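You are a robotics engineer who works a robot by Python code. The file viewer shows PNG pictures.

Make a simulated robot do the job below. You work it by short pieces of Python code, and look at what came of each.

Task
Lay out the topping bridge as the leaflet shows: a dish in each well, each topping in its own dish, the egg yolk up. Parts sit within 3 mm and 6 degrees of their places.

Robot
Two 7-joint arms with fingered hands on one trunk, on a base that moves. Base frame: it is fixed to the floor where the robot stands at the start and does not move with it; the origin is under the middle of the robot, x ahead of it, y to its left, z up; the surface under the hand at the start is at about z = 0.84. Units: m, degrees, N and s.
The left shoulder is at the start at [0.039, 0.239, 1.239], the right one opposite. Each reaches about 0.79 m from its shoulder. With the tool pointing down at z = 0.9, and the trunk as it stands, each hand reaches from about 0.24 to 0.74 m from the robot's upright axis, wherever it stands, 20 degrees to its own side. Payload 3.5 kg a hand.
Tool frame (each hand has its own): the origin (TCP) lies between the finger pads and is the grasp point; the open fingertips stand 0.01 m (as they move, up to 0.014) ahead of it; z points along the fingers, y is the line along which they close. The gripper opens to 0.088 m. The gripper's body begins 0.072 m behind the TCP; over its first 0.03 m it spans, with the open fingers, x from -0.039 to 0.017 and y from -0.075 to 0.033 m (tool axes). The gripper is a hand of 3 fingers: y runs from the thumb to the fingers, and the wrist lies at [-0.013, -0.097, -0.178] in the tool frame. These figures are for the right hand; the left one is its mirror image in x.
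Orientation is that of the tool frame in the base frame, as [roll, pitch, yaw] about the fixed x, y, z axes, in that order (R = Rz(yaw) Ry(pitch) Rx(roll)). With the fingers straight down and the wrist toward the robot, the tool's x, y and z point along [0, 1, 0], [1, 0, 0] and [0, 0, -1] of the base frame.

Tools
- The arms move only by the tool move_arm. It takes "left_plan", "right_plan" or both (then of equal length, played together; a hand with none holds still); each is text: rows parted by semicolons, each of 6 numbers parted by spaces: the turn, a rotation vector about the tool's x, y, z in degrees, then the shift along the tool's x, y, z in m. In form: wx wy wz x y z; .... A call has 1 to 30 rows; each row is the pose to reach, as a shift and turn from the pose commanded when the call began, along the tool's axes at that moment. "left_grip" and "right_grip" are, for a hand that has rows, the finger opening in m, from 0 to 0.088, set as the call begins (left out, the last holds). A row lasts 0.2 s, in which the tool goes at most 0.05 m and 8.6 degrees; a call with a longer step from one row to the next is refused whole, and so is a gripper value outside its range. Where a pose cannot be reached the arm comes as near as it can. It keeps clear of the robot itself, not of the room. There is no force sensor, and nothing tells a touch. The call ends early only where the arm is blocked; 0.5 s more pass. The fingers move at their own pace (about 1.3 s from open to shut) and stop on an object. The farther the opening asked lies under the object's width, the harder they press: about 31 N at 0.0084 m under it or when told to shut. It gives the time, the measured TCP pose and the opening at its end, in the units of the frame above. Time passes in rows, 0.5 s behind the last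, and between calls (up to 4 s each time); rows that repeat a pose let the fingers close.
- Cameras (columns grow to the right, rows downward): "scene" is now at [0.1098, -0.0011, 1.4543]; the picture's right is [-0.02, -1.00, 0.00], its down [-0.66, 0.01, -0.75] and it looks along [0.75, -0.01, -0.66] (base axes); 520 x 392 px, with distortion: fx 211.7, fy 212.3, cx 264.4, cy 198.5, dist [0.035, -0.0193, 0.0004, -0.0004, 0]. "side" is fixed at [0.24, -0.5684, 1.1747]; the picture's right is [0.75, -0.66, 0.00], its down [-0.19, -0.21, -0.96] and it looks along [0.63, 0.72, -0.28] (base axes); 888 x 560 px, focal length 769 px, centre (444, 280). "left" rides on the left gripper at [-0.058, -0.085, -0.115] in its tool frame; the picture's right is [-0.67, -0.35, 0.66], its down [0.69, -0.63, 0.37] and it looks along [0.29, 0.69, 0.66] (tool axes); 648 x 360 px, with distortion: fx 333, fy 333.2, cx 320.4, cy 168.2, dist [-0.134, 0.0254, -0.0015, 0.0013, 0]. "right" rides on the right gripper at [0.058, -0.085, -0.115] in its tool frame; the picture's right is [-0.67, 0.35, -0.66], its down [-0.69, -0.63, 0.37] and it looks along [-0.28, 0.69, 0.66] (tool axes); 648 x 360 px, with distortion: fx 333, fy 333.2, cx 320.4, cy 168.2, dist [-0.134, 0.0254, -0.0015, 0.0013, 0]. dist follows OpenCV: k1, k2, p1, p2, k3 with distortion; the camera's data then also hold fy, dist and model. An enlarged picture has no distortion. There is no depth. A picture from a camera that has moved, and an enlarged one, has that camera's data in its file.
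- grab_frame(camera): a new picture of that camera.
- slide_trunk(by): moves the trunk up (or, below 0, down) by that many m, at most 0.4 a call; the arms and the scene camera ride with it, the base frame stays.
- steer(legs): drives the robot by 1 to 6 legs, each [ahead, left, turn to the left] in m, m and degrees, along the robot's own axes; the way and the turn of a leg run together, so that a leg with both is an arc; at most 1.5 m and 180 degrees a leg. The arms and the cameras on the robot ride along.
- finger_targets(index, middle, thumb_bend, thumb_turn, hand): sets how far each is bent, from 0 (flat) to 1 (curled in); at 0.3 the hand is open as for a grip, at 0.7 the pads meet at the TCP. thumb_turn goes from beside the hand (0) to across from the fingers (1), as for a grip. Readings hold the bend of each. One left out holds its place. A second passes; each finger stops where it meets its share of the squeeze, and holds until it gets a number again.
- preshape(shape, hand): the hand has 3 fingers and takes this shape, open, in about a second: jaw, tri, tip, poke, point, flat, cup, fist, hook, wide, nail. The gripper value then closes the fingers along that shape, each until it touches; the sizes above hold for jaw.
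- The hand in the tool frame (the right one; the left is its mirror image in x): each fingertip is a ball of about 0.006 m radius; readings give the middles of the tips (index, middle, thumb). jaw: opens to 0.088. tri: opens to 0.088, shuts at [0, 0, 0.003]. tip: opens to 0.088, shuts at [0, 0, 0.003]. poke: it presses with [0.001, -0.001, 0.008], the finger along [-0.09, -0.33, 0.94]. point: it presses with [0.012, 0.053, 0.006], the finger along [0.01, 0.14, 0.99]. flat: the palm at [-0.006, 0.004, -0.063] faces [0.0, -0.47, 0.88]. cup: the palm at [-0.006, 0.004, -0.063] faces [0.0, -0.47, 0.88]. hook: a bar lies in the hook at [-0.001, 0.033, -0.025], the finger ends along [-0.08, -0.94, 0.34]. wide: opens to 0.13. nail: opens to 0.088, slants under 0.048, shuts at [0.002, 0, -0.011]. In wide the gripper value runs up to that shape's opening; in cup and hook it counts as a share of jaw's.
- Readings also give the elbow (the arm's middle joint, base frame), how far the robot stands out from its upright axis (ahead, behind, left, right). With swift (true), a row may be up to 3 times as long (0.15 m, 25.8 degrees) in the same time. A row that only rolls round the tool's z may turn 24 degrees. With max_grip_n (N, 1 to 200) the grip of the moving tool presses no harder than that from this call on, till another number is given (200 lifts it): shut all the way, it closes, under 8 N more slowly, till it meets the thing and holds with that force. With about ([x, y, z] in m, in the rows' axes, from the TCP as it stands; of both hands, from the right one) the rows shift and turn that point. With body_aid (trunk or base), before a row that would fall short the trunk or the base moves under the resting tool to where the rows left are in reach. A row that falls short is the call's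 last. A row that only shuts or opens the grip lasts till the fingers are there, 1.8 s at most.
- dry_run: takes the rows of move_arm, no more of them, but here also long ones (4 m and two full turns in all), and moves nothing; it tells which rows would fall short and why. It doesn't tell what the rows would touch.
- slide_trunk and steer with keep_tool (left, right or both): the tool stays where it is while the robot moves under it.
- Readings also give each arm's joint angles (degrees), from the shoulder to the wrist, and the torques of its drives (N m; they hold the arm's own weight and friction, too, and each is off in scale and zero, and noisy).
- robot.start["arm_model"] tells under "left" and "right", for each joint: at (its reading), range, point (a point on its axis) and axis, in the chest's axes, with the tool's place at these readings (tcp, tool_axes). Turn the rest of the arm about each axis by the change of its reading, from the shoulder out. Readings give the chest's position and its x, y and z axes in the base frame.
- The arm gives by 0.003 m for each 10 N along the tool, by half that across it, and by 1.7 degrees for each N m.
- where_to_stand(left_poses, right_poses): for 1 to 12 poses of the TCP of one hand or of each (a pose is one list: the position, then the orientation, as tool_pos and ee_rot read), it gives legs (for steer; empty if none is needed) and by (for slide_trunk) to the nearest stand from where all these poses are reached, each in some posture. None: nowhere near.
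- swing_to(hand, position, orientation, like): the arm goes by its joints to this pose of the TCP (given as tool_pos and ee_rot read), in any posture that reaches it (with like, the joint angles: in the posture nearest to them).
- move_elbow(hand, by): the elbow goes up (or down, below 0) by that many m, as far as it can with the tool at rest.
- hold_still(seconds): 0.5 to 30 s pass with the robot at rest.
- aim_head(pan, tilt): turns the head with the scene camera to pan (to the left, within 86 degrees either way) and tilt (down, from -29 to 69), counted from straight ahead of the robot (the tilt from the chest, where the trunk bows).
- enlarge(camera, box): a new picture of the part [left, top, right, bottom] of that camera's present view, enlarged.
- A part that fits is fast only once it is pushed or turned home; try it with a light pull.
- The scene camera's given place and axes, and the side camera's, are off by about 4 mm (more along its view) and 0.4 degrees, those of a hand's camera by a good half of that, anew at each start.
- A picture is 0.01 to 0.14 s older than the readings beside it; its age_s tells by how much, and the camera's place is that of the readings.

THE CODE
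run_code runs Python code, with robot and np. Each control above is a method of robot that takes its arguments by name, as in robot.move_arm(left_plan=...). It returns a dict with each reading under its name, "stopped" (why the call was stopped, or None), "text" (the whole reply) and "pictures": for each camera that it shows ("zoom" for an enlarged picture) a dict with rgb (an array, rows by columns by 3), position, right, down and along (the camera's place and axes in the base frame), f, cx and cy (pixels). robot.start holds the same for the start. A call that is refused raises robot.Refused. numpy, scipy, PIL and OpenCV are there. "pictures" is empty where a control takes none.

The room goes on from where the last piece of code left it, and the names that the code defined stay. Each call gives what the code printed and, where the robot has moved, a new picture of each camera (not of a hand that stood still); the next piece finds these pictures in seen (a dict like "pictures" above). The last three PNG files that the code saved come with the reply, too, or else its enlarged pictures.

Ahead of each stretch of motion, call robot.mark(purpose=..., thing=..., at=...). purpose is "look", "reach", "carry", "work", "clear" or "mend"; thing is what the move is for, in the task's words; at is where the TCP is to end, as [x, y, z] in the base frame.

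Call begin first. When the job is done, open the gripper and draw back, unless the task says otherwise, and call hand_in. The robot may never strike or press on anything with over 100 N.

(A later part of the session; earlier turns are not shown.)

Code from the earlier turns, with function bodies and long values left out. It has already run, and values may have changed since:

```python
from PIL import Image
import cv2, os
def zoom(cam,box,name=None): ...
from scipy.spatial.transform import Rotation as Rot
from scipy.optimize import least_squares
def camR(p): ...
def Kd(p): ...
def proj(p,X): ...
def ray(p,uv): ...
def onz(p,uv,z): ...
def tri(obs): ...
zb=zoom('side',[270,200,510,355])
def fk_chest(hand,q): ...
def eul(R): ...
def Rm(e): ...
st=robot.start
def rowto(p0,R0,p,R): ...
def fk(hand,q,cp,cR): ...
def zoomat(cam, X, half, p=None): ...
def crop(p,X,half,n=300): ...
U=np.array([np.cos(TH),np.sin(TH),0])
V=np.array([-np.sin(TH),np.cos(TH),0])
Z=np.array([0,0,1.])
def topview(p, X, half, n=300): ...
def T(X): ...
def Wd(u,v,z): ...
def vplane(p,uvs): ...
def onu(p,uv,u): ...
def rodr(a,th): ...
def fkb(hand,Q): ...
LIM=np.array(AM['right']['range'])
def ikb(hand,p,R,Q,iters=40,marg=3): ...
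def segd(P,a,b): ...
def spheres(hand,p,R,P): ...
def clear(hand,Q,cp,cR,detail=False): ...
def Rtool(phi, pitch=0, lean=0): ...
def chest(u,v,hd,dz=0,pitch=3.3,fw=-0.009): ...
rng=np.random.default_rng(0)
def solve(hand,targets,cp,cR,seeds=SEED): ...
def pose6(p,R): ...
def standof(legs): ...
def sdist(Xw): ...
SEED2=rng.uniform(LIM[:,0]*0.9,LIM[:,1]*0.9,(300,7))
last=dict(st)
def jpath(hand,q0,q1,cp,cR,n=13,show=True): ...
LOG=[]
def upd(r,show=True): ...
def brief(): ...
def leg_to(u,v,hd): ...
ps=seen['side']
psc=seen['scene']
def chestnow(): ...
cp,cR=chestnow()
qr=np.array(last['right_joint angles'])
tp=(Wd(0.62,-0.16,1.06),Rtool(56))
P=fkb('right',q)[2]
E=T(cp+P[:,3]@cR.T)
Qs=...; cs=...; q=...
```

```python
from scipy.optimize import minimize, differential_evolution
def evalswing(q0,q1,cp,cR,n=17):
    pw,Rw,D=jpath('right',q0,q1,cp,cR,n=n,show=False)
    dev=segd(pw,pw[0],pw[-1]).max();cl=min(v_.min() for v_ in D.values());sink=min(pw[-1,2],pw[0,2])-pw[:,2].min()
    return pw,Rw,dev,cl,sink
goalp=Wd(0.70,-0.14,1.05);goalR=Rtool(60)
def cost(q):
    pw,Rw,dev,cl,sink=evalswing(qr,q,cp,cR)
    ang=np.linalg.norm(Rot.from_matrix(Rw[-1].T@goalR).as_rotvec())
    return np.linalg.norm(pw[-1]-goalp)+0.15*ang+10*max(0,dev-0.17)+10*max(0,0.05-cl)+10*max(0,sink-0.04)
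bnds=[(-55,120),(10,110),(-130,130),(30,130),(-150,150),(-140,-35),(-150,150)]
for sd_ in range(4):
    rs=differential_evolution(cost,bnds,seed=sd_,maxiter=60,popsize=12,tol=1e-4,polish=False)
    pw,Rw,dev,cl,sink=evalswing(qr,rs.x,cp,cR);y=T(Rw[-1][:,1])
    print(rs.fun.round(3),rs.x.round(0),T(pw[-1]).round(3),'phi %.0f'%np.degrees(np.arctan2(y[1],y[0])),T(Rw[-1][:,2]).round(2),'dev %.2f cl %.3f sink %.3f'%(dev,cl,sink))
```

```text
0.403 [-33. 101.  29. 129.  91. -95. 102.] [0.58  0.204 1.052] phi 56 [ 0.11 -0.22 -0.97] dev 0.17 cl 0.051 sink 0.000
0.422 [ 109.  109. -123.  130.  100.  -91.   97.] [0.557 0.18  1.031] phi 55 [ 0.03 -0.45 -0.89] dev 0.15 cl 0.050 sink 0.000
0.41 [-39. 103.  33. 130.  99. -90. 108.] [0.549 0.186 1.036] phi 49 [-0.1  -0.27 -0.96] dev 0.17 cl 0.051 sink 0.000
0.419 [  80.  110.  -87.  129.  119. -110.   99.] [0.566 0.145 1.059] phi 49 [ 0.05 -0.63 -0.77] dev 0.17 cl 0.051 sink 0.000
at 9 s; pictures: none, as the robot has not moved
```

```python
def swivel(hand,Q,cp,cR):
    P=fkb(hand,Q)[2];P=cp+P@cR.T;S,E,W=P[:,1],P[:,3],P[:,5]
    a=W-S;a/=np.linalg.norm(a,axis=1)[:,None];rt=np.cross(a,Z);rt/=np.linalg.norm(rt,axis=1)[:,None];up=np.cross(rt,a)
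    e=E-S;return np.degrees(np.arctan2((e*up).sum(1),(e*rt).sum(1)))
SEEDN=rng.uniform([-60,-15,-140,20,-150,-140,-150],[100,105,140,130,150,-20,150],(160,7))
def jm(Q): return np.minimum(Q-LIM[:,0],LIM[:,1]-Q).min(1)
def ranges(tg,cp,cR,cmin=0.025,mm=6):
    Q,c=solve('right',list(tg.values()),cp,cR,SEEDN);o={}
    for i,k in enumerate(tg):
        ok=(c[i]>cmin)&(Q[i][:,5]<-20)&(jm(Q[i])>mm)&(Q[i][:,1]<115)&(Q[i][:,3]>15)
        s=np.sort(swivel('right',Q[i][ok],cp,cR)) if ok.any() else []
        seg=[]
        for x in s:
            if seg and x-seg[-1][1]<18: seg[-1][1]=x
            else: seg.append([x,x])
        o[k]=' '.join('%d..%d'%tuple(x) for x in seg)
    return o
tg={'wF0':(Wd(.815,.36,.885),Rtool(60)),'wB0':(Wd(.893,.36,.885),Rtool(55)),'wF1':(Wd(.815,.28,.905),Rtool(60)),'wF2':(Wd(.815,.2,.925),Rtool(60)),'wF3':(Wd(.815,.12,.905),Rtool(60)),'wF4':(Wd(.815,.04,.885),Rtool(60)),'tB0':(Wd(.893,.36,.88),Rtool(0)),'tB1':(Wd(.893,.28,.9),Rtool(0)),'tB2':(Wd(.893,.2,.92),Rtool(0)),'tB3':(Wd(.893,.12,.9),Rtool(0)),'tB4':(Wd(.893,.04,.88),Rtool(0)),
'org':(Wd(1.005,-.079,.852),Rtool(75)),'grn':(Wd(.995,-.132,.852),Rtool(72)),'red':(Wd(.829,-.052,.852),Rtool(108)),'bei':(Wd(.767,-.2,.852),Rtool(85)),'pink':(Wd(1.007,-.282,.852),Rtool(0)),'egg':(Wd(.986,-.347,.85),Rtool(0)),'brn':(Wd(.627,-.29,.852),Rtool(55)),'blk':(Wd(.738,-.254,.852),Rtool(120)),'J':(Wd(.679,-.367,.86),Rtool(10)),'A':(Wd(.65,-.104,.86),Rtool(60)),'E':(Wd(.662,-.219,.86),Rtool(60)),'I':(Wd(.786,-.33,.86),Rtool(30)),'H':(Wd(.902,-.348,.86),Rtool(30))}
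res={}
for s in[(.24,-.2,90,0),(.24,-.16,90,0),(.24,-.12,90,0),(.24,-.09,90,0),(.24,-.12,90,.04),(.22,-.1,82,0)]: res[s]=ranges(tg,*chest(*s))
print(' '*6+''.join(f'{str(s):28s}' for s in res))
for k in tg: print(f'{k:6s}'+''.join(f'{res[s][k]:28s}' for s in res))
```

```text
(0.24, -0.2, 90, 0)         (0.24, -0.16, 90, 0)        (0.24, -0.12, 90, 0)        (0.24, -0.09, 90, 0)        (0.24, -0.12, 90, 0.04)     (0.22, -0.1, 82, 0)         
wF0   32..51                      10..46                      11..45                      10..42                      3..47                       15..46                      
wB0                               24..49                      17..44                      16..43                      7..34                       22..43                      
wF1   -48..42                     -53..40                     -51..42                     -40..45                     -29..45                     -37..39                     
wF2   -57..41                     -49..44                     -50..54                     -35..26                     -29..53                     -33..42                     
wF3   -79..50                     -73..29 53..59              -67..21                     -51..9                      -50..4 24..66               -59..57                     
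wF4   -102..4 23..32 61..69       -95..8                      -89..8                      -81..0                      -87..15                     -91..13 67..69              
tB0                                                           41..46                      19..49                      43..43                                                  
tB1   15..45                      10..46                      7..47                       8..59                       0..68                       8..42                       
tB2   -54..42                     -55..42                     -49..44                     -37..46                     -32..50                     -46..40                     
tB3   -69..46                     -65..-2 15..49              -61..1 21..52               -56..-1 18..58              -48..60                     -57..46                     
tB4   -83..55                     -77..59                     -70..29 65..69              -67..11 69..70              -71..0 23..68               -72..57                     
org   -149..18 60..113            -148..17 60..117            -121..17 60..126            -111..16 59..133            -139..11 57..133            -146..10 60..121            
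grn   -149..20 62..117            -137..19 61..126            -135..18 60..60 79..135     -123..17 59..59 79..143     -127..13 59..141            -146..13 57..122            
red   -93..21 76..89              -86..22 87..96              -80..13 94..103             -76..7 99..111              -90..31 75..112             -84..19 75..91              
bei   -82..-9 119..122            -76..-12 118..133           -72..-14 122..142           -70..-14 128..150           -82..-6 112..144            -76..-8 115..127            
pink                                                                                                                                                                          
egg   -127..3 107..139            -118..2 110..149            -112..-4 113..158           -101..0 110..165            -107..14 92..160            -123..18 90..146            
brn   155..172                    154..179                    -179..-177 156..177         -177..-176 -63..-63 157..178-177..-174 154..177         -69..-63 145..167           
blk   -52..-8                     -47..-13                    -44..-18                    -41..-12                    -49..-3                     -46..-4                     
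J     142..173                    152..177                    -179..-173 154..179         -178..-170 -63..-63 155..179-177..-169 144..179         -79..-61 141..170           
A                                                                                         148..148                    106..112 147..147           -99..-99 -36..-22 102..103  
E     146..146                    -78..-78 147..157           -70..-70 147..164           -68..-67 146..167           -77..-74 150..166           -75..-68 -18..-18 142..146  
I     -84..-19 130..149           -88..-22 133..159           -85..-24 142..167           -87..-21 144..172           -88..-17 129..171           -99..-27 128..152           
H     -113..-18 121..146          -108..-12 124..156          -98..-19 126..165           -97..-19 127..172           -97..-2 116..169            -117..-2 114..153
at 9 s; pictures: none, as the robot has not moved
```

```python
DU={'A':(0.650,-0.104),'B':(0.738,-0.097),'C':(0.824,-0.126),'D':(0.907,-0.094),'E':(0.662,-0.219),'F':(0.834,-0.235),'G':(0.931,-0.259),'H':(0.902,-0.348),'I':(0.786,-0.330),'J':(0.679,-0.367)}
cp,cR=chestnow()
for ph in(30,45,60,90,120):
    t={k:(Wd(*x,.86),Rtool(ph)) for k,x in DU.items() if k in 'ABCEFIJ'}
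    t.update({'F4':(Wd(.815,.04,.885),Rtool(ph)),'B4':(Wd(.893,.04,.885),Rtool(ph)),'F3':(Wd(.815,.12,.905),Rtool(ph)),'B3':(Wd(.893,.12,.905),Rtool(ph)),'F2':(Wd(.815,.2,.925),Rtool(ph)),'B2':(Wd(.893,.2,.925),Rtool(ph))})
    print(ph,ranges(t,cp,cR))
```

```text
30 {'A': '-122..-79 -55..-15 107..114', 'B': '-110..-6 105..106', 'C': '-106..0 107..113', 'E': '-88..-22 128..144', 'F': '-122..-10 115..139', 'I': '-103..-18 126..163', 'J': '-74..-21 145..173', 'F4': '', 'B4': '-79..27', 'F3': '', 'B3': '-29..16 41..48', 'F2': '', 'B2': '20..56'}
45 {'A': '-116..-15 111..118', 'B': '-112..-5 108..110', 'C': '-115..2 104..119', 'E': '-101..-21 127..148', 'F': '-119..-1 114..145', 'I': '-100..-18 125..166', 'J': '-87..-20 139..174', 'F4': '-77..19 79..85', 'B4': '-82..20 82..85', 'F3': '', 'B3': '-49..37', 'F2': '', 'B2': '8..47'}
60 {'A': '-106..-15 113..119', 'B': '-119..-6 110..113', 'C': '-116..3 102..125', 'E': '-90..-18 130..149', 'F': '-114..4 109..152', 'I': '-102..-5 122..170', 'J': '-89..-17 141..175', 'F4': '-80..19 81..89', 'B4': '-87..36 63..90', 'F3': '-5..21', 'B3': '-63..21 40..44 63..75', 'F2': '25..25', 'B2': '-1..42 67..68'}
90 {'A': '-79..-10', 'B': '-89..2 106..117', 'C': '-114..20 90..133', 'E': '-68..-14 124..147', 'F': '-109..9 79..162', 'I': '-101..2 96..176', 'J': '-61..-12 135..178', 'F4': '-82..23 62..90', 'B4': '-92..12 56..109', 'F3': '-64..25 58..77', 'B3': '-56..9 60..102', 'F2': '0..28 59..64', 'B2': ''}
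120 {'A': '-61..-2', 'B': '-65..14 96..115', 'C': '-93..10 65..139', 'E': '-49..-8', 'F': '', 'I': '', 'J': '-40..-8 126..169', 'F4': '-88..13 62..100', 'B4': '', 'F3': '-50..11 58..86', 'B3': '', 'F2': '10..10 55..84', 'B2': ''}
at 9 s; pictures: none, as the robot has not moved
```

```python
out=[]
for u,v,z in[(0.5,0.25,1.05),(0.55,0.2,1.05),(0.55,0.2,1.1),(0.58,0.15,1.1),(0.58,0.15,1.15),(0.62,0.1,1.15),(0.65,0.05,1.17),(0.45,0.28,1.0),(0.52,0.22,1.0),(0.68,-0.05,1.15)]:
  for phi in(60,80,100):
    Qs,cs=solve('right',[(Wd(u,v,z),Rtool(phi))],cp,cR,SEEDN)
    q=Qs[0][cs[0]>0.03];q=q[(q[:,5]<0)&(jm(q)>8)]
    if len(q)==0: continue
    s=swivel('right',q,cp,cR);q=q[(s>-70)&(s<-10)]
    best=None
    for qq in q:
        pw,Rw,dev,cl,sink=evalswing(qr,qq,cp,cR,25)
        sc_=min(cl-0.04,0.2-dev,0.05-sink)
        if best is None or sc_>best[0]: best=(sc_,qq,dev,cl,sink,swivel('right',qq[None],cp,cR)[0])
    if best: print(u,v,z,phi,'score %.3f'%best[0],best[1].round(0),'dev %.2f cl %.3f sink %.3f sw %.0f'%best[2:])
```

```text
0.5 0.25 1.05 80 score -0.039 [ -4.  76.  12. 134.  83. -95.  79.] dev 0.18 cl 0.001 sink 0.000 sw -15
0.55 0.2 1.05 80 score -0.047 [-31.  74.  36. 136.  85. -84.  65.] dev 0.17 cl -0.007 sink 0.000 sw -11
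0.55 0.2 1.05 100 score -0.050 [-30.  71.  38. 130.  97. -79.  34.] dev 0.17 cl -0.010 sink 0.000 sw -15
0.55 0.2 1.1 80 score -0.037 [-34.  79.  47. 135.  96. -88.  67.] dev 0.19 cl 0.003 sink 0.000 sw -10
0.55 0.2 1.1 100 score -0.039 [-37.  78.  49. 129. 106. -78.  36.] dev 0.20 cl 0.001 sink 0.000 sw -10
0.58 0.15 1.1 100 score -0.050 [-49.  70.  61. 130. 112. -78.  25.] dev 0.20 cl -0.010 sink 0.000 sw -11
0.58 0.15 1.15 80 score -0.047 [-50.  74.  72. 135. 111. -91.  58.] dev 0.22 cl -0.007 sink 0.009 sw -14
0.58 0.15 1.15 100 score -0.047 [-50.  73.  71. 128. 122. -86.  29.] dev 0.22 cl -0.007 sink 0.010 sw -15
0.62 0.1 1.15 80 score -0.052 [-51.  62.  77. 133. 118. -97.  46.] dev 0.23 cl -0.012 sink 0.009 sw -22
0.62 0.1 1.15 100 score -0.052 [-50.  63.  76. 125. 129. -95.  21.] dev 0.24 cl -0.012 sink 0.010 sw -22
0.65 0.05 1.17 60 score -0.053 [ -54.   56.   87.  135.  119. -110.   65.] dev 0.25 cl -0.013 sink 0.008 sw -27
0.65 0.05 1.17 80 score -0.053 [ -53.   55.   87.  128.  128. -104.   39.] dev 0.25 cl -0.013 sink 0.008 sw -29
0.65 0.05 1.17 100 score -0.054 [ -57.   58.   85.  121.  139. -101.   14.] dev 0.25 cl -0.014 sink 0.012 sw -24
0.45 0.28 1.0 60 score -0.097 [  14.   27.    4.  132.   68. -149.   99.] dev 0.30 cl 0.031 sink 0.000 sw -64
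0.45 0.28 1.0 100 score -0.109 [  12.   26.   18.  129.   81. -129.   46.] dev 0.31 cl 0.029 sink 0.000 sw -68
0.52 0.22 1.0 100 score -0.120 [   3.   25.   35.  132.   94. -134.   38.] dev 0.32 cl 0.021 sink 0.000 sw -70
0.68 -0.05 1.15 60 score -0.069 [ -55.   37.   94.  132.  126. -113.   44.] dev 0.27 cl -0.010 sink 0.031 sw -36
0.68 -0.05 1.15 80 score -0.071 [ -58.   39.   92.  124.  136. -109.   21.] dev 0.27 cl -0.012 sink 0.051 sw -32
0.68 -0.05 1.15 100 score -0.089 [ -55.   43.   91.  117.  149. -118.    7.] dev 0.29 cl -0.014 sink 0.067 sw -34
at 9 s; pictures: none, as the robot has not moved
```

```python
from scipy.spatial.transform import Slerp
from scipy.interpolate import PchipInterpolator, CubicSpline
def mkpath(way,step=0.04,astep=7.5,ease=True,vmin=0.3):
    # way: list of (p,R); smooth path through them, returns list of poses (without the first)
    P=np.array([w[0] for w in way]);Rs=Rot.from_matrix(np.array([w[1] for w in way]))
    d=np.maximum(np.linalg.norm(np.diff(P,axis=0),axis=1)/step,np.array([(Rs[i].inv()*Rs[i+1]).magnitude() for i in range(len(way)-1)])*180/np.pi/astep)
    s=np.r_[0,np.cumsum(np.maximum(d,1e-3))]
    PT=T(P);f=PchipInterpolator(s,PT,axis=0);sl=Slerp(s,Rs)
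    ss=np.linspace(0,s[-1],400);X=f(ss);Xw=X[:,:1]*U+X[:,1:2]*V+X[:,2:]*Z;RR=sl(ss)
    ds=np.maximum(np.linalg.norm(np.diff(Xw,axis=0),axis=1)/step,(RR[:-1].inv()*RR[1:]).magnitude()*180/np.pi/astep)
    L=np.r_[0,np.cumsum(ds)]
    if ease:
        m=(L[1:]+L[:-1])/2;sp=np.clip(np.sqrt(np.minimum(m+0.15,L[-1]-m+0.05)/1.2),vmin,1)
        L=np.r_[0,np.cumsum(ds/sp)]
    n=max(1,int(np.ceil(L[-1])));si=np.interp(np.linspace(0,L[-1],n+1)[1:],L,ss)
    X=f(si);Xw=X[:,:1]*U+X[:,1:2]*V+X[:,2:]*Z
    return [(Xw[i],sl(min(si[i],s[-1])).as_matrix()) for i in range(n)]
def simpath(q0,poses,cp,cR,show=True,sub=3):
    q=np.array(q0,float)[None];out=[]
    p,R,_,_=fkb('right',q);pp,Rp=cp+cR@p[0],cR@R[0]
    for (p1,R1) in poses:
        sl=Slerp([0,1],Rot.from_matrix([Rp,R1]))
        for f in np.arange(1,sub+1)/sub:
            q,e=ikb('right',(cR.T@(pp+(p1-pp)*f-cp))[None],(cR.T@sl(f).as_matrix())[None],q,iters=8,marg=2)
        pp,Rp=p1,R1;out.append(q[0])
        if show:
            D=clear('right',q,cp,cR,True);k=min(D,key=lambda k:D[k][0])
            print(T(p1).round(3),q[0].round(0),'err %.3f sw %.0f %s %.3f'%(e[0],swivel('right',q,cp,cR)[0],k,D[k][0]))
    return np.array(out)
pc,Rc=np.array(last['right_tool_pos']),Rm(last['right_ee_rot'])
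way=[(pc,Rc),(Wd(0.52,0.27,1.19),Rtool(60)),(Wd(0.68,0.08,1.2),Rtool(25)),(Wd(0.74,-0.14,1.12),Rtool(0))]
ps_=mkpath(way);qq=simpath(qr,ps_,cp,cR)
for tp in[(Wd(0.70,-0.16,1.02),Rtool(60)),(Wd(0.72,-0.18,1.05),Rtool(80)),(Wd(0.74,-0.16,1.1),Rtool(60))]:
    Qs,cs=solve('right',[tp],cp,cR,SEEDN);q=Qs[0][cs[0]>0.03];q=q[(q[:,5]<0)&(jm(q)>6)];s=swivel('right',q,cp,cR);o=np.argsort(s)
    for j in o[::6]:
        print(q[j].round(0),'sw %.0f'%s[j],'dev %.2f cl %.3f sink %.3f'%evalswing(qq[-1],q[j],cp,cR,25)[2:])
    print()
```

```text
[0.27  0.36  1.153] [ 101.   67.  -82.  118. -135.   89. -127.] err 0.000 sw 14 left 0.071
[0.306 0.354 1.159] [ 101.   73.  -82.  120. -134.   90. -128.] err 0.000 sw 13 left 0.077
[0.345 0.346 1.166] [ 101.   80.  -82.  122. -134.   90. -129.] err 0.000 sw 13 left 0.085
[0.382 0.334 1.172] [ 101.   86.  -82.  124. -133.   91. -130.] err 0.000 sw 12 left 0.097
[0.419 0.321 1.178] [ 101.   93.  -82.  126. -132.   92. -131.] err 0.000 sw 11 left 0.112
[0.456 0.305 1.183] [ 101.  100.  -82.  127. -131.   93. -132.] err 0.000 sw 10 left 0.128
[0.491 0.286 1.187] [ 101.  106.  -83.  129. -131.   94. -134.] err 0.000 sw 9 left 0.148
[0.526 0.267 1.19 ] [ 100.  112.  -83.  129. -131.   95. -136.] err 0.000 sw 8 shelf 0.150
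[0.558 0.243 1.193] [ 100.  118.  -83.  130. -132.   97. -137.] err 0.000 sw 6 shelf 0.150
[0.587 0.216 1.195] [ 100.  125.  -83.  131. -132.   99. -138.] err 0.000 sw 5 leaf 0.138
[0.613 0.186 1.197] [  99.  131.  -82.  132. -132.  100. -140.] err 0.000 sw 3 leaf 0.129
[0.638 0.154 1.198] [  99.  138.  -82.  132. -133.  101. -142.] err 0.000 sw 2 leaf 0.126
[0.659 0.121 1.199] [  98.  144.  -82.  133. -133.  102. -143.] err 0.000 sw 0 leaf 0.126
[0.678 0.085 1.2  ] [  99.  145.  -82.  133. -135.  105. -145.] err 0.037 sw -1 leaf 0.124
[0.693 0.048 1.197] [ 103.  145.  -84.  135. -139.  110. -150.] err 0.084 sw -4 leaf 0.124
[0.707 0.012 1.189] [ 108.  145.  -87.  137. -145.  116. -155.] err 0.133 sw -6 leaf 0.126
[ 0.719 -0.024  1.176] [ 111.  145.  -88.  140. -151.  119. -159.] err 0.185 sw -7 leaf 0.126
[ 0.728 -0.06   1.161] [ 110.  145.  -90.  142. -154.  119. -159.] err 0.229 sw -6 leaf 0.119
[ 0.735 -0.095  1.143] [ 107.  145.  -93.  142. -154.  114. -155.] err 0.261 sw -2 leaf 0.098
[ 0.739 -0.125  1.128] [  96.  145.  -98.  142. -148.   99. -143.] err 0.284 sw 9 leaf 0.040
[ 0.74 -0.14  1.12] [  67.  145. -106.  142. -132.   62. -123.] err 0.291 sw 37 leaf -0.018
[ -23.   16.  108.  122.  134. -157.   32.] sw -72 dev 0.56 cl -0.018 sink 0.000
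[ -25.   15.  106.  122.  129. -150.   27.] sw -68 dev 0.56 cl -0.018 sink 0.000
[ -31.   13.  102.  122.  123. -136.   19.] sw -61 dev 0.54 cl -0.018 sink 0.000
[ -38.   12.   96.  122.  118. -123.   13.] sw -52 dev 0.52 cl -0.018 sink 0.000
[ -49.   12.   88.  122.  115. -106.    6.] sw -39 dev 0.48 cl -0.030 sink 0.006
[  -0.  135. -124.  121.  -75.  -75. -134.] sw 116 dev 0.06 cl -0.029 sink 0.054
[ -20.  131. -110.  122.  -66.  -86. -131.] sw 127 dev 0.07 cl -0.027 sink 0.054
[ 117.   92.  102.  116.  -49. -105. -123.] sw 144 dev 0.75 cl -0.018 sink 0.000
[  81.   86.  126.  117.  -31. -126. -109.] sw 160 dev 0.74 cl -0.018 sink 0.000
[  66.   81.  133.  118.  -14. -143.  -95.] sw 170 dev 0.74 cl -0.018 sink 0.000

[ -34.   24.  105.  108.  150. -158.   20.] sw -62 dev 0.53 cl -0.018 sink 0.000
[ -38.   23.  102.  108.  144. -147.   12.] sw -57 dev 0.52 cl -0.018 sink 0.000
[ -40.   23.  100.  108.  141. -141.    8.] sw -54 dev 0.51 cl -0.018 sink 0.000
[ -47.   22.   95.  108.  137. -128.   -2.] sw -45 dev 0.49 cl -0.025 sink 0.000
[ -58.   21.   87.  108.  134. -110.  -13.] sw -31 dev 0.45 cl -0.040 sink 0.020
[ -12.  130. -121.  108.  -79.  -97. -128.] sw 126 dev 0.07 cl -0.037 sink 0.054
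[ 125.   96.   91.  102.  -59. -114. -123.] sw 144 dev 0.76 cl -0.018 sink 0.000
[  88.   93.  118.  103.  -42. -132. -114.] sw 157 dev 0.76 cl -0.018 sink 0.000
[  67.   88.  130.  104.  -22. -151.  -99.] sw 168 dev 0.75 cl -0.018 sink 0.000

[ -32.   31.  108.  114.  142. -157.   42.] sw -67 dev 0.55 cl -0.018 sink 0.000
[ -36.   29.  106.  114.  136. -148.   35.] sw -63 dev 0.54 cl -0.018 sink 0.000
[ -38.   29.  104.  114.  133. -141.   31.] sw -59 dev 0.53 cl -0.018 sink 0.000
[ -53.   26.   96.  114.  125. -114.   16.] sw -41 dev 0.48 cl -0.018 sink 0.000
[ -23.  139. -113.  113.  -72.  -92. -111.] sw 128 dev 0.07 cl -0.033 sink 0.037
[ -37.  137. -105.  114.  -62. -102. -108.] sw 137 dev 0.07 cl -0.031 sink 0.037
[ 121.   87.   88.  109.  -47. -117. -103.] sw 149 dev 0.74 cl -0.018 sink 0.000
[  91.   85.  106.  109.  -26. -138.  -88.] sw 164 dev 0.73 cl -0.018 sink 0.000
at 9 s; pictures: none, as the robot has not moved
```

```python
goalp=Wd(0.62,0.0,1.05)
def cost(q):
    pw,Rw,dev,cl,sink=evalswing(qr,q,cp,cR)
    zt=np.arccos(-Rw[-1][2,2]);y=T(Rw[-1][:,1]);ph=np.degrees(np.arctan2(y[1],y[0]))
    s=swivel('right',q[None],cp,cR)[0]
    return np.linalg.norm(pw[-1]-goalp)+0.3*zt+0.002*abs(ph-80)+10*max(0,dev-0.185)+10*max(0,0.045-cl)+10*max(0,sink-0.04)+0.01*max(0,s+SW)
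bnds=[(-55,40),(0,100),(-60,130),(30,132),(0,150),(-140,-35),(-100,150)]
for SW in(0,15,30):
  for sd_ in range(2):
    rs=differential_evolution(cost,bnds,seed=sd_,maxiter=70,popsize=12,tol=1e-4,polish=False)
    pw,Rw,dev,cl,sink=evalswing(qr,rs.x,cp,cR);y=T(Rw[-1][:,1])
    print(SW,rs.fun.round(3),rs.x.round(0),T(pw[-1]).round(3),'phi %.0f'%np.degrees(np.arctan2(y[1],y[0])),T(Rw[-1][:,2]).round(2),'dev %.2f cl %.3f sink %.3f sw %.0f'%(dev,cl,sink,swivel('right',rs.x[None],cp,cR)[0]))
```

```text
code31:5: RuntimeWarning: invalid value encountered in arccos
  zt=np.arccos(-Rw[-1][2,2]);y=T(Rw[-1][:,1]);ph=np.degrees(np.arctan2(y[1],y[0]))
0 0.281 [-19.  93.  30. 132.  94. -84.  77.] [0.514 0.246 1.106] phi 80 [ 0.01 -0.02 -1.  ] dev 0.18 cl 0.045 sink 0.000 sw -0
0 0.28 [-18.  93.  29. 132.  93. -84.  79.] [0.513 0.248 1.106] phi 79 [ 0.01  0.   -1.  ] dev 0.18 cl 0.045 sink 0.000 sw -0
15 0.385 [  7.  87.   6. 131.  91. -93.  84.] [0.49  0.272 1.094] phi 80 [ 0. -0. -1.] dev 0.18 cl 0.045 sink 0.000 sw -7
15 0.391 [ 11.  86.   2. 129.  92. -92.  82.] [0.49  0.282 1.093] phi 81 [-0.   -0.01 -1.  ] dev 0.18 cl 0.046 sink 0.000 sw -8
30 0.539 [  6.  87.   7. 130.  92. -93.  81.] [0.496 0.273 1.095] phi 80 [ 0.01 -0.01 -1.  ] dev 0.19 cl 0.045 sink 0.000 sw -7
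30 0.536 [  8.  87.   6. 131.  92. -93.  84.] [0.489 0.274 1.095] phi 80 [-0.01  0.   -1.  ] dev 0.18 cl 0.045 sink 0.000 sw -7
at 9 s; pictures: none, as the robot has not moved
```

```python
tp=(Wd(0.49,0.272,1.095),Rtool(80))
qm,e=ikb('right',(cR.T@(tp[0]-cp))[None],(cR.T@tp[1])[None],np.array([[7,87,6,131,91,-93,84.]]));qm=qm[0];print(qm,e)
_=jpath('right',qr,qm,cp,cR)
way=[tp,(Wd(0.61,0.12,1.15),Rtool(80)),(Wd(0.67,-0.02,1.12),Rtool(72)),(Wd(0.67,-0.1,1.02),Rtool(62)),(Wd(0.65,-0.104,0.96),Rtool(60))]
qq=simpath(qm,mkpath(way),cp,cR)
```

```text
[  6.70658859  86.96901132   6.41965608 131.17178955  91.66475939 -92.85079276  83.27158496] [0.]
[0.248 0.359 1.15 ] elb [0.53 0.16 1.35] zaxis [-0. -0. -1.] left 0.072 leaf 0.223
[0.196 0.321 1.144] elb [0.55 0.15 1.32] zaxis [-0.43 -0.22 -0.88] left 0.098 leaf 0.192
[0.155 0.292 1.172] elb [0.56 0.14 1.3 ] zaxis [-0.78 -0.33 -0.53] left 0.125 leaf 0.162
[0.137 0.283 1.224] elb [0.58 0.13 1.28] zaxis [-0.96 -0.26 -0.06] leaf 0.135 leaf 0.135
[0.147 0.299 1.279] elb [0.59 0.12 1.26] zaxis [-0.93 -0.    0.37] leaf 0.111 leaf 0.111
[0.184 0.332 1.32 ] elb [0.61 0.1  1.24] zaxis [-0.7   0.36  0.61] leaf 0.089 leaf 0.089
[0.24  0.372 1.334] elb [0.62 0.08 1.23] zaxis [-0.38  0.71  0.59] leaf 0.072 leaf 0.072
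[0.305 0.403 1.319] elb [0.63 0.06 1.22] zaxis [-0.06  0.94  0.33] leaf 0.059 leaf 0.059
[0.366 0.417 1.279] elb [0.64 0.04 1.21] zaxis [ 0.17  0.98 -0.06] leaf 0.05 leaf 0.05
[0.417 0.408 1.227] elb [0.65 0.01 1.21] zaxis [ 0.26  0.85 -0.46] leaf 0.045 leaf 0.045
[0.454 0.378 1.173] elb [ 0.65 -0.01  1.21] zaxis [ 0.23  0.59 -0.77] leaf 0.046 leaf 0.046
[0.477 0.33  1.127] elb [ 0.66 -0.03  1.22] zaxis [ 0.13  0.29 -0.95] leaf 0.054 leaf 0.054
[0.49  0.272 1.095] elb [ 0.66 -0.05  1.22] zaxis [ 0.  0. -1.] leaf 0.067 leaf 0.067
[0.503 0.259 1.105] [ -2.  86.  17. 132.  95. -94.  80.] err 0.000 sw -9 leaf 0.074
[0.525 0.236 1.119] [-11.  82.  32. 132. 100. -99.  76.] err 0.000 sw -15 leaf 0.078
[0.549 0.209 1.132] [ -18.   76.   44.  133.  106. -105.   72.] err 0.000 sw -22 leaf 0.079
[0.571 0.18  1.142] [ -23.   71.   54.  133.  111. -110.   68.] err 0.000 sw -27 leaf 0.083
[0.592 0.15  1.148] [ -27.   66.   62.  133.  117. -114.   63.] err 0.000 sw -33 leaf 0.095
[0.612 0.117 1.15 ] [ -30.   61.   70.  133.  121. -118.   59.] err 0.000 sw -37 leaf 0.094
[0.63  0.084 1.147] [ -34.   55.   76.  133.  124. -120.   55.] err 0.000 sw -40 leaf 0.082
[0.648 0.051 1.142] [ -36.   50.   81.  132.  127. -123.   51.] err 0.000 sw -43 leaf 0.071
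[0.662 0.017 1.133] [ -38.   44.   85.  131.  129. -125.   47.] err 0.000 sw -46 leaf 0.060
[ 0.67  -0.018  1.121] [ -39.   38.   89.  131.  130. -127.   43.] err 0.000 sw -48 leaf 0.047
[ 0.67  -0.049  1.1  ] [ -39.   30.   91.  133.  129. -129.   40.] err 0.000 sw -50 leaf 0.033
[ 0.67  -0.075  1.073] [ -37.   23.   92.  133.  127. -131.   35.] err 0.000 sw -53 leaf 0.035
[ 0.67  -0.094  1.04 ] [ -33.   15.   94.  133.  123. -133.   30.] err 0.000 sw -57 leaf 0.051
[ 0.667 -0.102  1.003] [ -26.    9.   95.  133.  117. -135.   24.] err 0.000 sw -62 leaf 0.062
[ 0.656 -0.104  0.975] [ -21.    3.   97.  134.  112. -136.   19.] err 0.000 sw -66 leaf 0.065
[ 0.65  -0.104  0.96 ] [ -18.   -0.   98.  134.  110. -136.   15.] err 0.000 sw -69 leaf 0.066
at 9 s; pictures: none, as the robot has not moved
```

```python
def spheres(hand,p,R,P):
    sx=1 if hand=='right' else -1
    S=P[:,1];E=P[:,3];W=P[:,5];L=[];r=[]
    for f,rr in((0,.08),(.25,.068),(.5,.06),(.75,.058),(1,.058)): L.append(S+(E-S)*f);r.append(rr)
    F=P[:,4]
    for f in np.linspace(0,1,6): L.append(F+(W-F)*f);r.append(.05)
    r[-1]=.058
    for q,rr in(((-.013,-.064,-.134),.045),((-.013,-.045,-.108),.04),((.058,-.09,-.12),.026),((-.005,-.01,-.085),.032),((0,.03,-.06),.022),((0,-.04,-.06),.02),((0,.048,-.015),.02),((0,-.046,-.01),.015)):
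        L.append(p+R@np.array([q[0]*sx,q[1],q[2]]));r.append(rr)
    return np.stack(L,1),np.array(r)
print(evalswing(qr,qm,cp,cR,25)[2:])
robot.mark(purpose='reach',thing='first dish',at=[float(x) for x in tp[0]])
r=upd(robot.swing_to(hand='right',position=[float(x) for x in tp[0]],orientation=[float(x) for x in eul(tp[1])],like=[float(x) for x in qm]))
print(r['text'])
```

```text
(np.float64(0.1845143949553751), np.float64(0.04398779655235131), np.float64(0.0))
t 12.8 stop None | TCP(uvz) [0.4918 0.2727 1.093 ] phi 80.0 zax [-0.004 -0.005 -1.   ] w 0.0877 | q [4.3, 89.8, 7.1, 131.0, 91.1, -88.7, 82.4] elb [ 0.661 -0.051  1.242] chest z 1.2367
time_s: 12.8
left_tool_pos: [-0.1231, 0.1328, 0.841]
left_ee_rot: [179.9, 0.1, -170.9]
left_width: 0.0878
left_shape: jaw
left_bend: [0.3, 0.3, 0.3, 0.97]
left_fingertips: [[-0.0047, 0.0493, 0.0013], [0.0093, 0.0492, 0.0033], [0.0004, -0.0499, 0.0013]]
left_joint angles: [-23.9, 13.4, -14.1, 136.1, 23.1, -84.0, 38.3]
left_joint torques: [0.24, 0.36, -0.31, 4.42, -0.22, 0.15, 0.25]
left_elbow: [-0.1394, -0.246, 0.9626]
right_tool_pos: [0.4491, 0.3385, 1.093]
right_ee_rot: [-179.7, -0.2, 178.0]
right_width: 0.0877
right_shape: jaw
right_bend: [0.3, 0.3, 0.3, 0.97]
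right_fingertips: [[0.0051, 0.0489, 0.002], [-0.0087, 0.0497, 0.0029], [0.0003, -0.05, 0.0014]]
right_joint angles: [4.3, 89.8, 7.1, 131.0, 91.1, -88.7, 82.4]
right_joint torques: [6.89, 12.94, 5.78, 0.08, -0.16, -0.08, -0.08]
right_elbow: [0.6619, 0.0414, 1.242]
trunk travel left (down, up): [-0.313, 0.142]
robot x, y, heading: [0.1419, -0.1062, 99.3]
stands out: [0.452, 0.264, 0.354, 0.608]
chest position: [0.1432, -0.1199, 1.2367]
chest axes: [[-0.1611, 0.9854, -0.0556], [-0.9869, -0.1613, 0.0009], [-0.0081, 0.055, 0.9985]]
head pan, tilt: [0.0, 68.7]
at 13 s; pictures: scene, right, side
```

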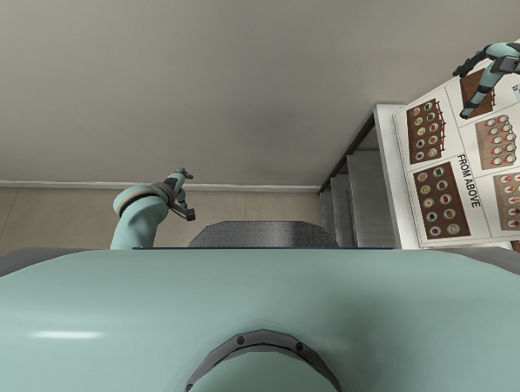

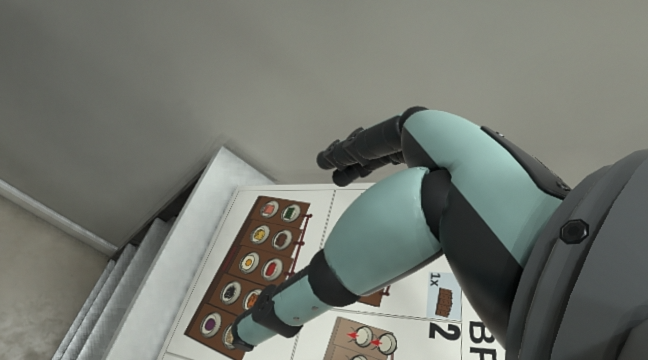

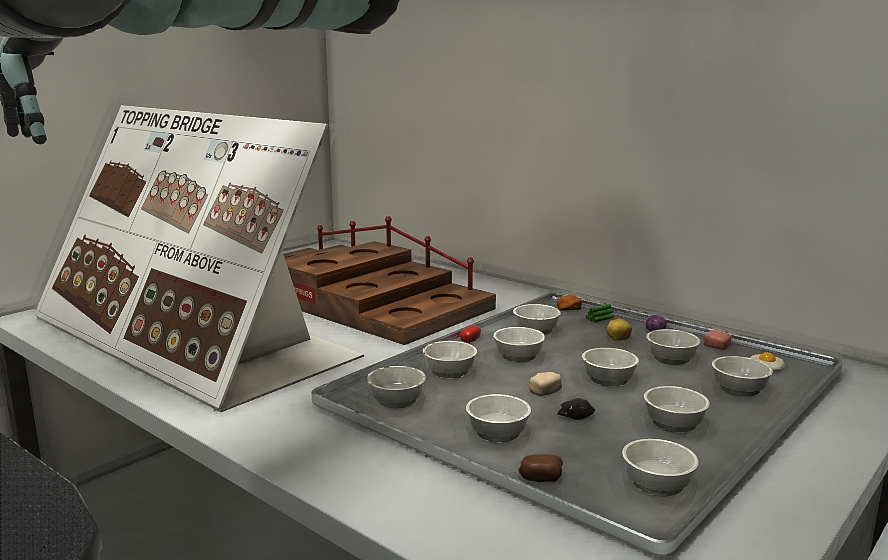

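```python
CMD=[tp[0].copy(),tp[1].copy()]
def plan(poses): return '; '.join(rowto(CMD[0],CMD[1],p,R) for p,R in poses)
cp,cR=chestnow()
way=[tuple(CMD),(Wd(0.60,0.14,1.16),Rtool(82)),(Wd(0.67,-0.02,1.175),Rtool(78)),(Wd(0.69,-0.13,1.12),Rtool(68)),(Wd(0.68,-0.19,1.01),Rtool(60))]
ps_=mkpath(way);qq=simpath(last['right_joint angles'],ps_,cp,cR)
print(robot.dry_run(right_plan=plan(ps_))['text'])
```

```text
[0.504 0.259 1.105] [ -3.  89.  17. 131.  94. -90.  79.] err 0.000 sw -6 leaf 0.087
[0.527 0.236 1.121] [-13.  83.  33. 132. 100. -97.  74.] err 0.000 sw -13 leaf 0.086
[0.551 0.209 1.136] [ -19.   77.   45.  132.  106. -103.   69.] err 0.000 sw -21 leaf 0.084
[0.574 0.18  1.149] [ -24.   72.   55.  132.  113. -109.   65.] err 0.000 sw -27 leaf 0.089
[0.595 0.148 1.158] [ -28.   68.   64.  131.  119. -114.   61.] err 0.000 sw -32 leaf 0.078
[0.614 0.115 1.164] [ -32.   63.   72.  131.  124. -118.   57.] err 0.000 sw -37 leaf 0.068
[0.632 0.08  1.169] [ -35.   58.   80.  130.  129. -121.   54.] err 0.000 sw -40 leaf 0.061
[0.648 0.045 1.172] [ -39.   54.   86.  129.  134. -124.   51.] err 0.000 sw -43 leaf 0.058
[0.662 0.008 1.174] [ -42.   50.   92.  127.  139. -127.   47.] err 0.000 sw -45 leaf 0.058
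[ 0.672 -0.03   1.174] [ -45.   45.   97.  126.  142. -130.   44.] err 0.000 sw -47 leaf 0.057
[ 0.681 -0.066  1.163] [ -46.   40.  100.  125.  143. -132.   41.] err 0.000 sw -49 leaf 0.052
[ 0.687 -0.1    1.144] [ -45.   34.  101.  124.  143. -135.   37.] err 0.000 sw -51 leaf 0.059
[ 0.69 -0.13  1.12] [ -43.   27.  103.  124.  142. -137.   34.] err 0.000 sw -53 leaf 0.078
[ 0.689 -0.155  1.09 ] [ -40.   21.  104.  124.  139. -140.   31.] err 0.000 sw -56 leaf 0.100
[ 0.687 -0.174  1.056] [ -36.   16.  105.  123.  136. -143.   26.] err 0.000 sw -60 leaf 0.122
[ 0.683 -0.185  1.026] [ -31.   11.  107.  123.  132. -145.   23.] err 0.000 sw -63 table 0.110
[ 0.68 -0.19  1.01] [ -28.    9.  109.  123.  130. -146.   21.] err 0.000 sw -65 table 0.101
every row is in reach
right fingertips at the last pose, as now bent (base frame): [[0.714, -0.046, 1.008], [0.727, -0.051, 1.007], [0.681, -0.14, 1.009]]
at 13 s; pictures: scene, side
```

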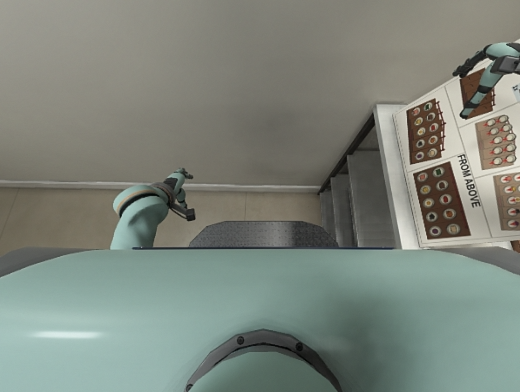

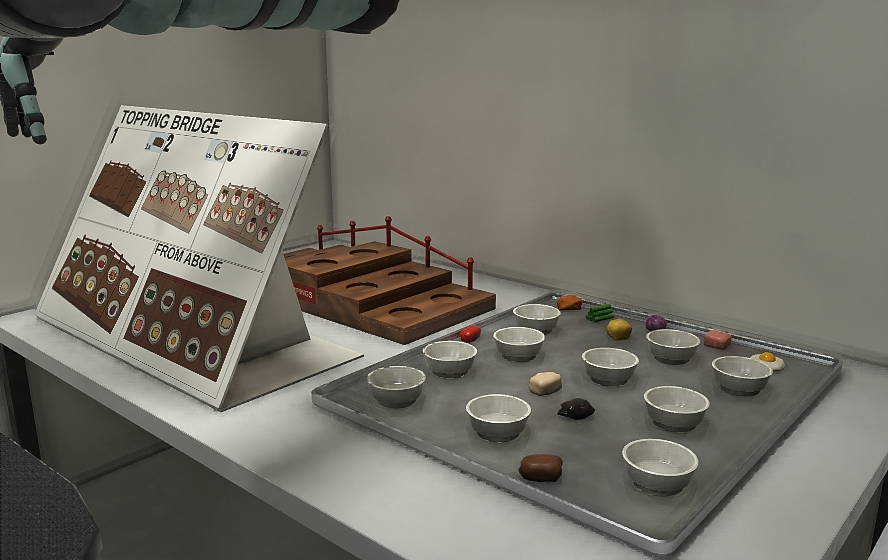

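```python
VIEWS=[]
def go(poses,grip=None,force=None,**kw):
    a=dict(right_plan=plan(poses),**kw)
    if grip is not None:a['right_grip']=grip
    if force is not None:a['max_grip_n']=force
    r=robot.move_arm(**a);upd(r)
    extra={k:v for k,v in r.items() if k not in st and k not in('text','pictures')}
    if extra: print('EXTRA',extra)
    CMD[0],CMD[1]=poses[-1][0].copy(),poses[-1][1].copy()
    e=T(np.array(last['right_tool_pos'])-CMD[0])*1000;ea=Rot.from_matrix(CMD[1].T@Rm(last['right_ee_rot'])).as_rotvec(degrees=True)
    cp,cR=chestnow();q=np.array(last['right_joint angles'])[None];D=clear('right',q,cp,cR,True)
    print('   err mm',e.round(1),'deg',ea.round(2),'swivel %.0f'%swivel('right',q,cp,cR)[0],'leaf %.3f'%D['leaf'][0],'tips',last['right_fingertips'])
    return r
def mark(purpose,thing,p): robot.mark(purpose=purpose,thing=thing,at=[round(float(x),4) for x in p])
mark('reach','dish',ps_[-1][0])
r=go(ps_,grip=0.078)
V1=r['pictures']['right']
mark('look','tray and bridge',CMD[0])
r=upd(robot.aim_head(pan=-84,tilt=42))
```

```text
t 17.2 stop None | TCP(uvz) [ 0.6793 -0.1892  1.0089] phi 60.2 zax [ 0.003 -0.002 -1.   ] w 0.0799 | q [-33.5, 8.0, 104.2, 122.6, 124.8, -134.9, 13.6] elb [ 0.422 -0.287  1.007] chest z 1.2362
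EXTRA {"right joints allow a turn about the tool's z of": [250.0, -90.0]}
   err mm [-0.7  0.8 -1.1] deg [-0.  -0.2 -0.2] swivel -59 leaf 0.146 tips [[0.0047, 0.0421, 0.0041], [-0.0099, 0.0458, 0.0038], [-0.0001, -0.0458, 0.003]]
Traceback (most recent call last):
  File "code35", line 18, in <module>
    V1=r['pictures']['right']
       ~~~~~~~~~~~~~^^^^^^^^^
KeyError: 'right'
at 17 s; pictures: scene, right, side
```

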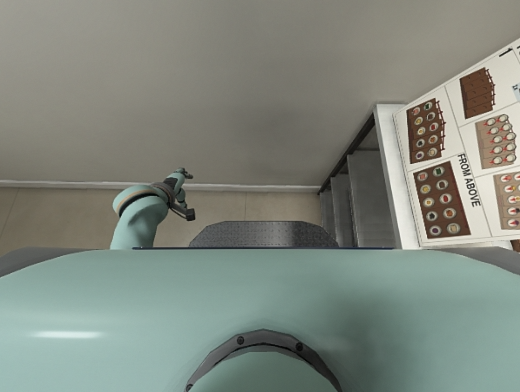

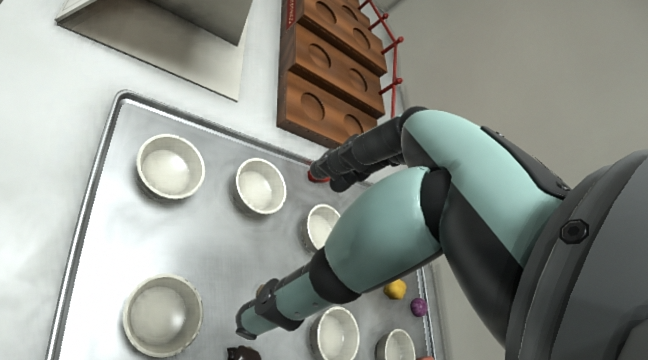

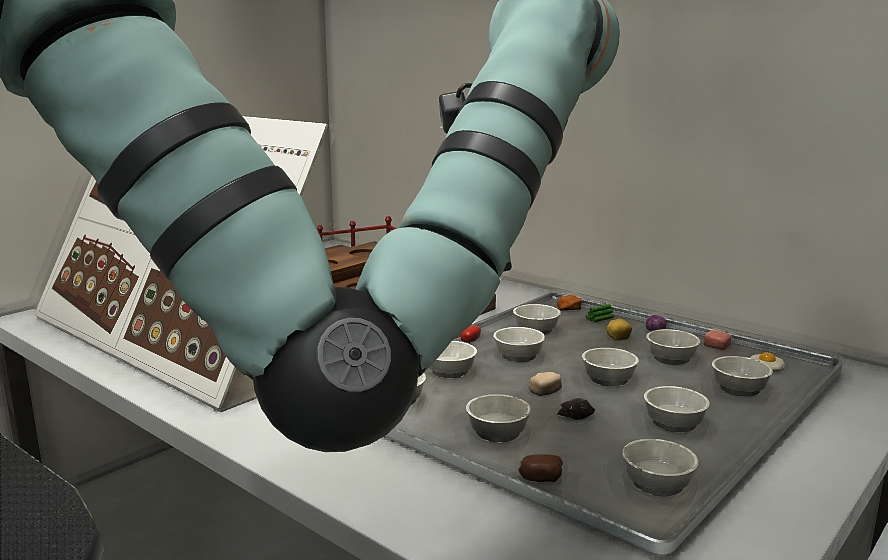

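```python
mark('look','tray and bridge',CMD[0])
r=upd(robot.aim_head(pan=-84,tilt=42))
def grab(c): return robot.grab_frame(camera=c)['pictures'][c]
V1=grab('right')
V1b=zoom('right',[270,0,410,160],'z1.png')
V1d=zoom('right',[110,120,300,360],'z2.png')
print({a:b for a,b in V1.items() if a!='rgb'})
print({a:b for a,b in V1b.items() if a!='rgb'})
```

```text
t 19.2 stop None | TCP(uvz) [ 0.6793 -0.1891  1.0093] phi 60.2 zax [ 0.003 -0.002 -1.   ] w 0.0798 | q [-33.6, 8.0, 104.2, 122.6, 124.8, -134.9, 13.7] elb [ 0.422 -0.287  1.007] chest z 1.2362
{'position': array([ 0.6129, -0.1492,  1.1224]), 'right': array([0.7496, 0.0752, 0.6576]), 'down': array([ 0.4027, -0.8402, -0.3631]), 'along': array([ 0.5252,  0.537 , -0.6602]), 'f': 333.0, 'cx': 320.4, 'cy': 168.2, 'fy': 333.2, 'dist': array([-0.134 ,  0.0254, -0.0015,  0.0013,  0.    ]), 'model': 'radial', 'age_s': 0.042}
{'position': array([ 0.6129, -0.1492,  1.1224]), 'right': array([0.7496, 0.0752, 0.6576]), 'down': array([ 0.4027, -0.8402, -0.3631]), 'along': array([ 0.5252,  0.537 , -0.6602]), 'f': 716.2, 'cx': 279.8, 'cy': 376.8, 'age_s': 0.042}
at 19 s; pictures: scene, side, z1.png, z2.png
```

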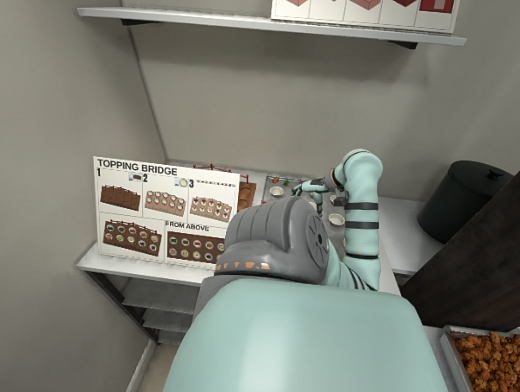

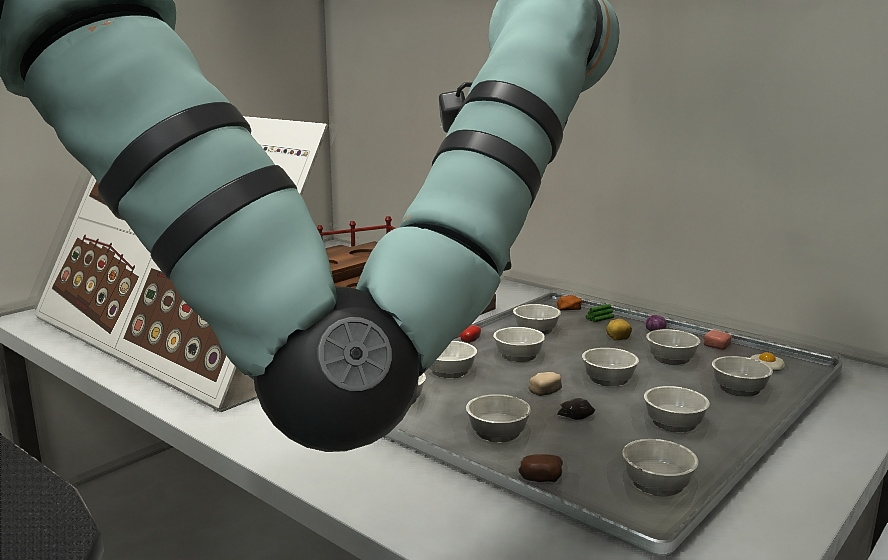

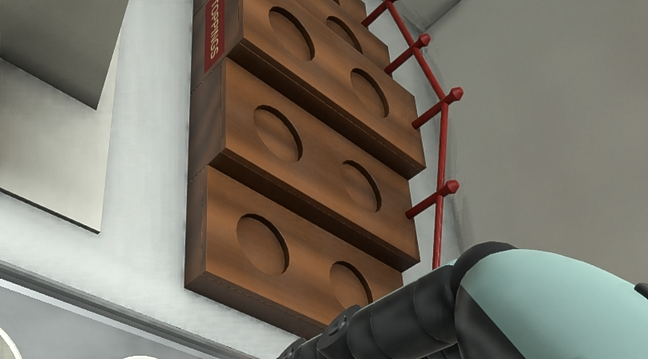

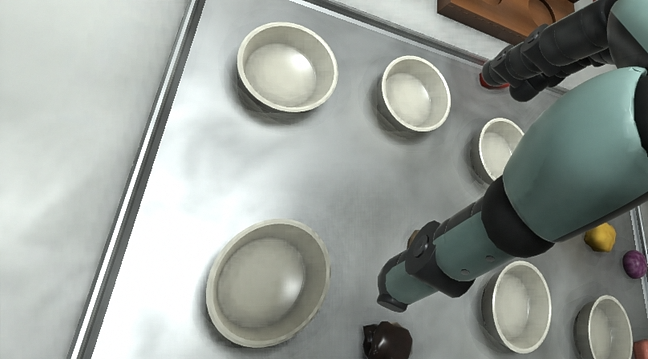

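```python
from scipy.ndimage import map_coordinates, gaussian_filter
def adj(p,dx):
    # camera correction: dx = shift (m, camera axes) and turn (rad, camera axes)
    R=camR(p);q=dict(p);q['position']=p['position']+dx[:3]@R
    R2=Rot.from_rotvec(dx[3:]).as_matrix().T@R
    q['right'],q['down'],q['along']=R2;return q
def gray(p):
    if 'g' not in p: p['g']=gaussian_filter(np.log(p['rgb'].astype(np.float32).mean(2)+12),0.7)
    return p['g']
def snap(p,cam,X,Tn,w,sign=0,thr=0.015):
    # X points, Tn: 3D outward directions. sign -1: darker outward. returns image points, normals, ok
    g=gray(p);uv=proj(cam,X);tg_=proj(cam,X+1e-4*Tn[1])-uv;n=np.c_[tg_[:,1],-tg_[:,0]];n/=np.linalg.norm(n,axis=1)[:,None]
    o=proj(cam,X+1e-4*Tn[0])-uv;n*=np.sign((n*o).sum(1))[:,None]
    s=np.arange(-w-1,w+1.01,0.25);t=np.c_[-n[:,1],n[:,0]]
    prof=0
    for a in(-1,0,1):
        P=uv[:,None,:]+s[None,:,None]*n[:,None,:]+a*t[:,None,:]
        prof=prof+map_coordinates(g,[P[...,1]-.5*HALF,P[...,0]-.5*HALF],order=1,mode='nearest')/3
    d=(prof[:,4:]-prof[:,:-4]);ss=s[2:-2]
    d=np.abs(d) if sign==0 else d*sign
    i=d.argmax(1);m=d.max(1);i2=np.clip(i,1,len(ss)-2);r=np.arange(len(i))
    a,b,c=d[r,i2-1],d[r,i2],d[r,i2+1];off=ss[i2]+0.25*np.clip(0.5*(a-c)/(a-2*b+c-1e-9),-1,1)
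    H,W=g.shape;ok=(m>thr)&(i>0)&(i<len(ss)-1)&(uv[:,0]>w+2)&(uv[:,0]<W-w-3)&(uv[:,1]>w+2)&(uv[:,1]<H-w-3)
    return uv+off[:,None]*n,n,ok
HALF=0
ANG=np.linspace(0,2*np.pi,72,endpoint=False);CO=np.c_[np.cos(ANG),np.sin(ANG),0*ANG];CT=np.c_[-np.sin(ANG),np.cos(ANG),0*ANG]
def draw(p,cam,curves,pts=None,scale=1):
    im=cv2.resize(p['rgb'],None,fx=scale,fy=scale,interpolation=cv2.INTER_CUBIC).copy()
    for X in curves:
        uv=(proj(cam,X)+.5)*scale-.5
        if ((np.atleast_2d(X)-cam['position'])@cam['along']).min()<0.01: continue
        cv2.polylines(im,[np.round(uv*16).astype(np.int32)],False,(0,255,255),1,cv2.LINE_AA,4)
    if pts is not None:
        for q in pts: cv2.circle(im,tuple(np.round(((q+.5)*scale-.5)*16).astype(int)),16,(255,0,0),-1,cv2.LINE_AA,4)
    return im
def circ(c,r): return np.array(c)+r*np.r_[CO,CO[:1]]
# bridge model
def bpt(b,a,s,h):  # a: depth from the front, s: along from the right end, h: above foot
    t=b[2];u=np.array([np.cos(t),np.sin(t),0]);v=np.array([-np.sin(t),np.cos(t),0])
    return np.array([b[0],b[1],b[3]])+np.multiply.outer(a,u)+np.multiply.outer(s,v)+np.multiply.outer(h,Z)
# b: x,y,yaw,z0,w,depth,h1,dh,aF,aB,rw
LEV=[0,1,2,1,0]
def well(b,row,i):  # i: 0 = left end
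    k=4-i;return bpt(b,b[8] if row=='F' else b[9],(k+.5)*b[4],b[6]+LEV[k]*b[7])
def bcurves(b):
    L=[]
    for k in range(5):
        h=b[6]+LEV[k]*b[7];L.append(bpt(b,np.array([0,b[5],b[5],0,0]),np.array([k,k,k+1,k+1,k])*b[4],np.full(5,h)))
    L.append(bpt(b,np.array([b[5],0,0]),np.array([0,0,5*b[4]]),np.zeros(3)))
    return L+[circ(well(b,r,i),b[10]) for r in'FB' for i in range(5)]
# corner picks: (a index, s index, level or None for foot)
picks=[(zb,[((0,0,None),(497,523)),((0,0,0),(497,464)),((1,0,0),(827,339)),((1,0,None),(827,394)),((0,1,1),(332,363)),((1,1,1),(668,255)),((0,2,2),(180,271)),((1,2,2),(522,179)),((1,3,2),(388,149)),((0,1,None),(333,471)),((0,2,None),(185,421)),((1,4,1),(268,162)),((1,5,0),(156,173))]),
(V1b,[((0,0,None),(184,287)),((0,0,0),(205,271)),((0,1,1),(225,148)),((1,1,1),(420,262)),((0,2,2),(244,38)),((1,2,2),(426,167)),((0,1,0),(208,165))])]
def cpt(b,k): return bpt(b,k[0]*b[5],k[1]*b[4],0 if k[2] is None else b[6]+k[2]*b[7])
def f(x):
    b=x[:8];r=[]
    for j,(p,pk) in enumerate(picks):
        cam=adj(p,x[8:14]) if j==0 else p
        r+=[(proj(cam,[cpt(b,k) for k,_ in pk])-np.array([u for _,u in pk])).ravel()/1.5]
    return np.concatenate(r+[x[8:11]/.006,x[11:14]/np.radians(.6),[(x[3]-.84)/0.003]])
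rs=least_squares(f,np.r_[.765,.108,np.radians(8),.84,.079,.178,.02,.02,np.zeros(6)],x_scale=.01)
print(rs.x.round(4),np.degrees(rs.x[2]),np.abs(rs.fun).max())
B=np.r_[rs.x[:8],.2406*rs.x[5],.675*rs.x[5],.0225];DS=rs.x[8:14]
Image.fromarray(draw(zb,adj(zb,DS),bcurves(B))).save('z1.png')
Image.fromarray(draw(V1b,V1b,bcurves(B),scale=2)).save('z2.png')
Image.fromarray(draw(V1d,V1d,[circ(Wd(*x,.867),.03) for x in DU.values()],scale=2)).save('z3.png')
```

```text
[ 0.7648  0.1068  0.1433  0.8372  0.0772  0.1777  0.0208  0.0179  0.0013  0.0048  0.0068 -0.0008 -0.0016 -0.0016] 8.208388207398837 1.7109613655410385
at 19 s; pictures: z1.png, z2.png, z3.png
```

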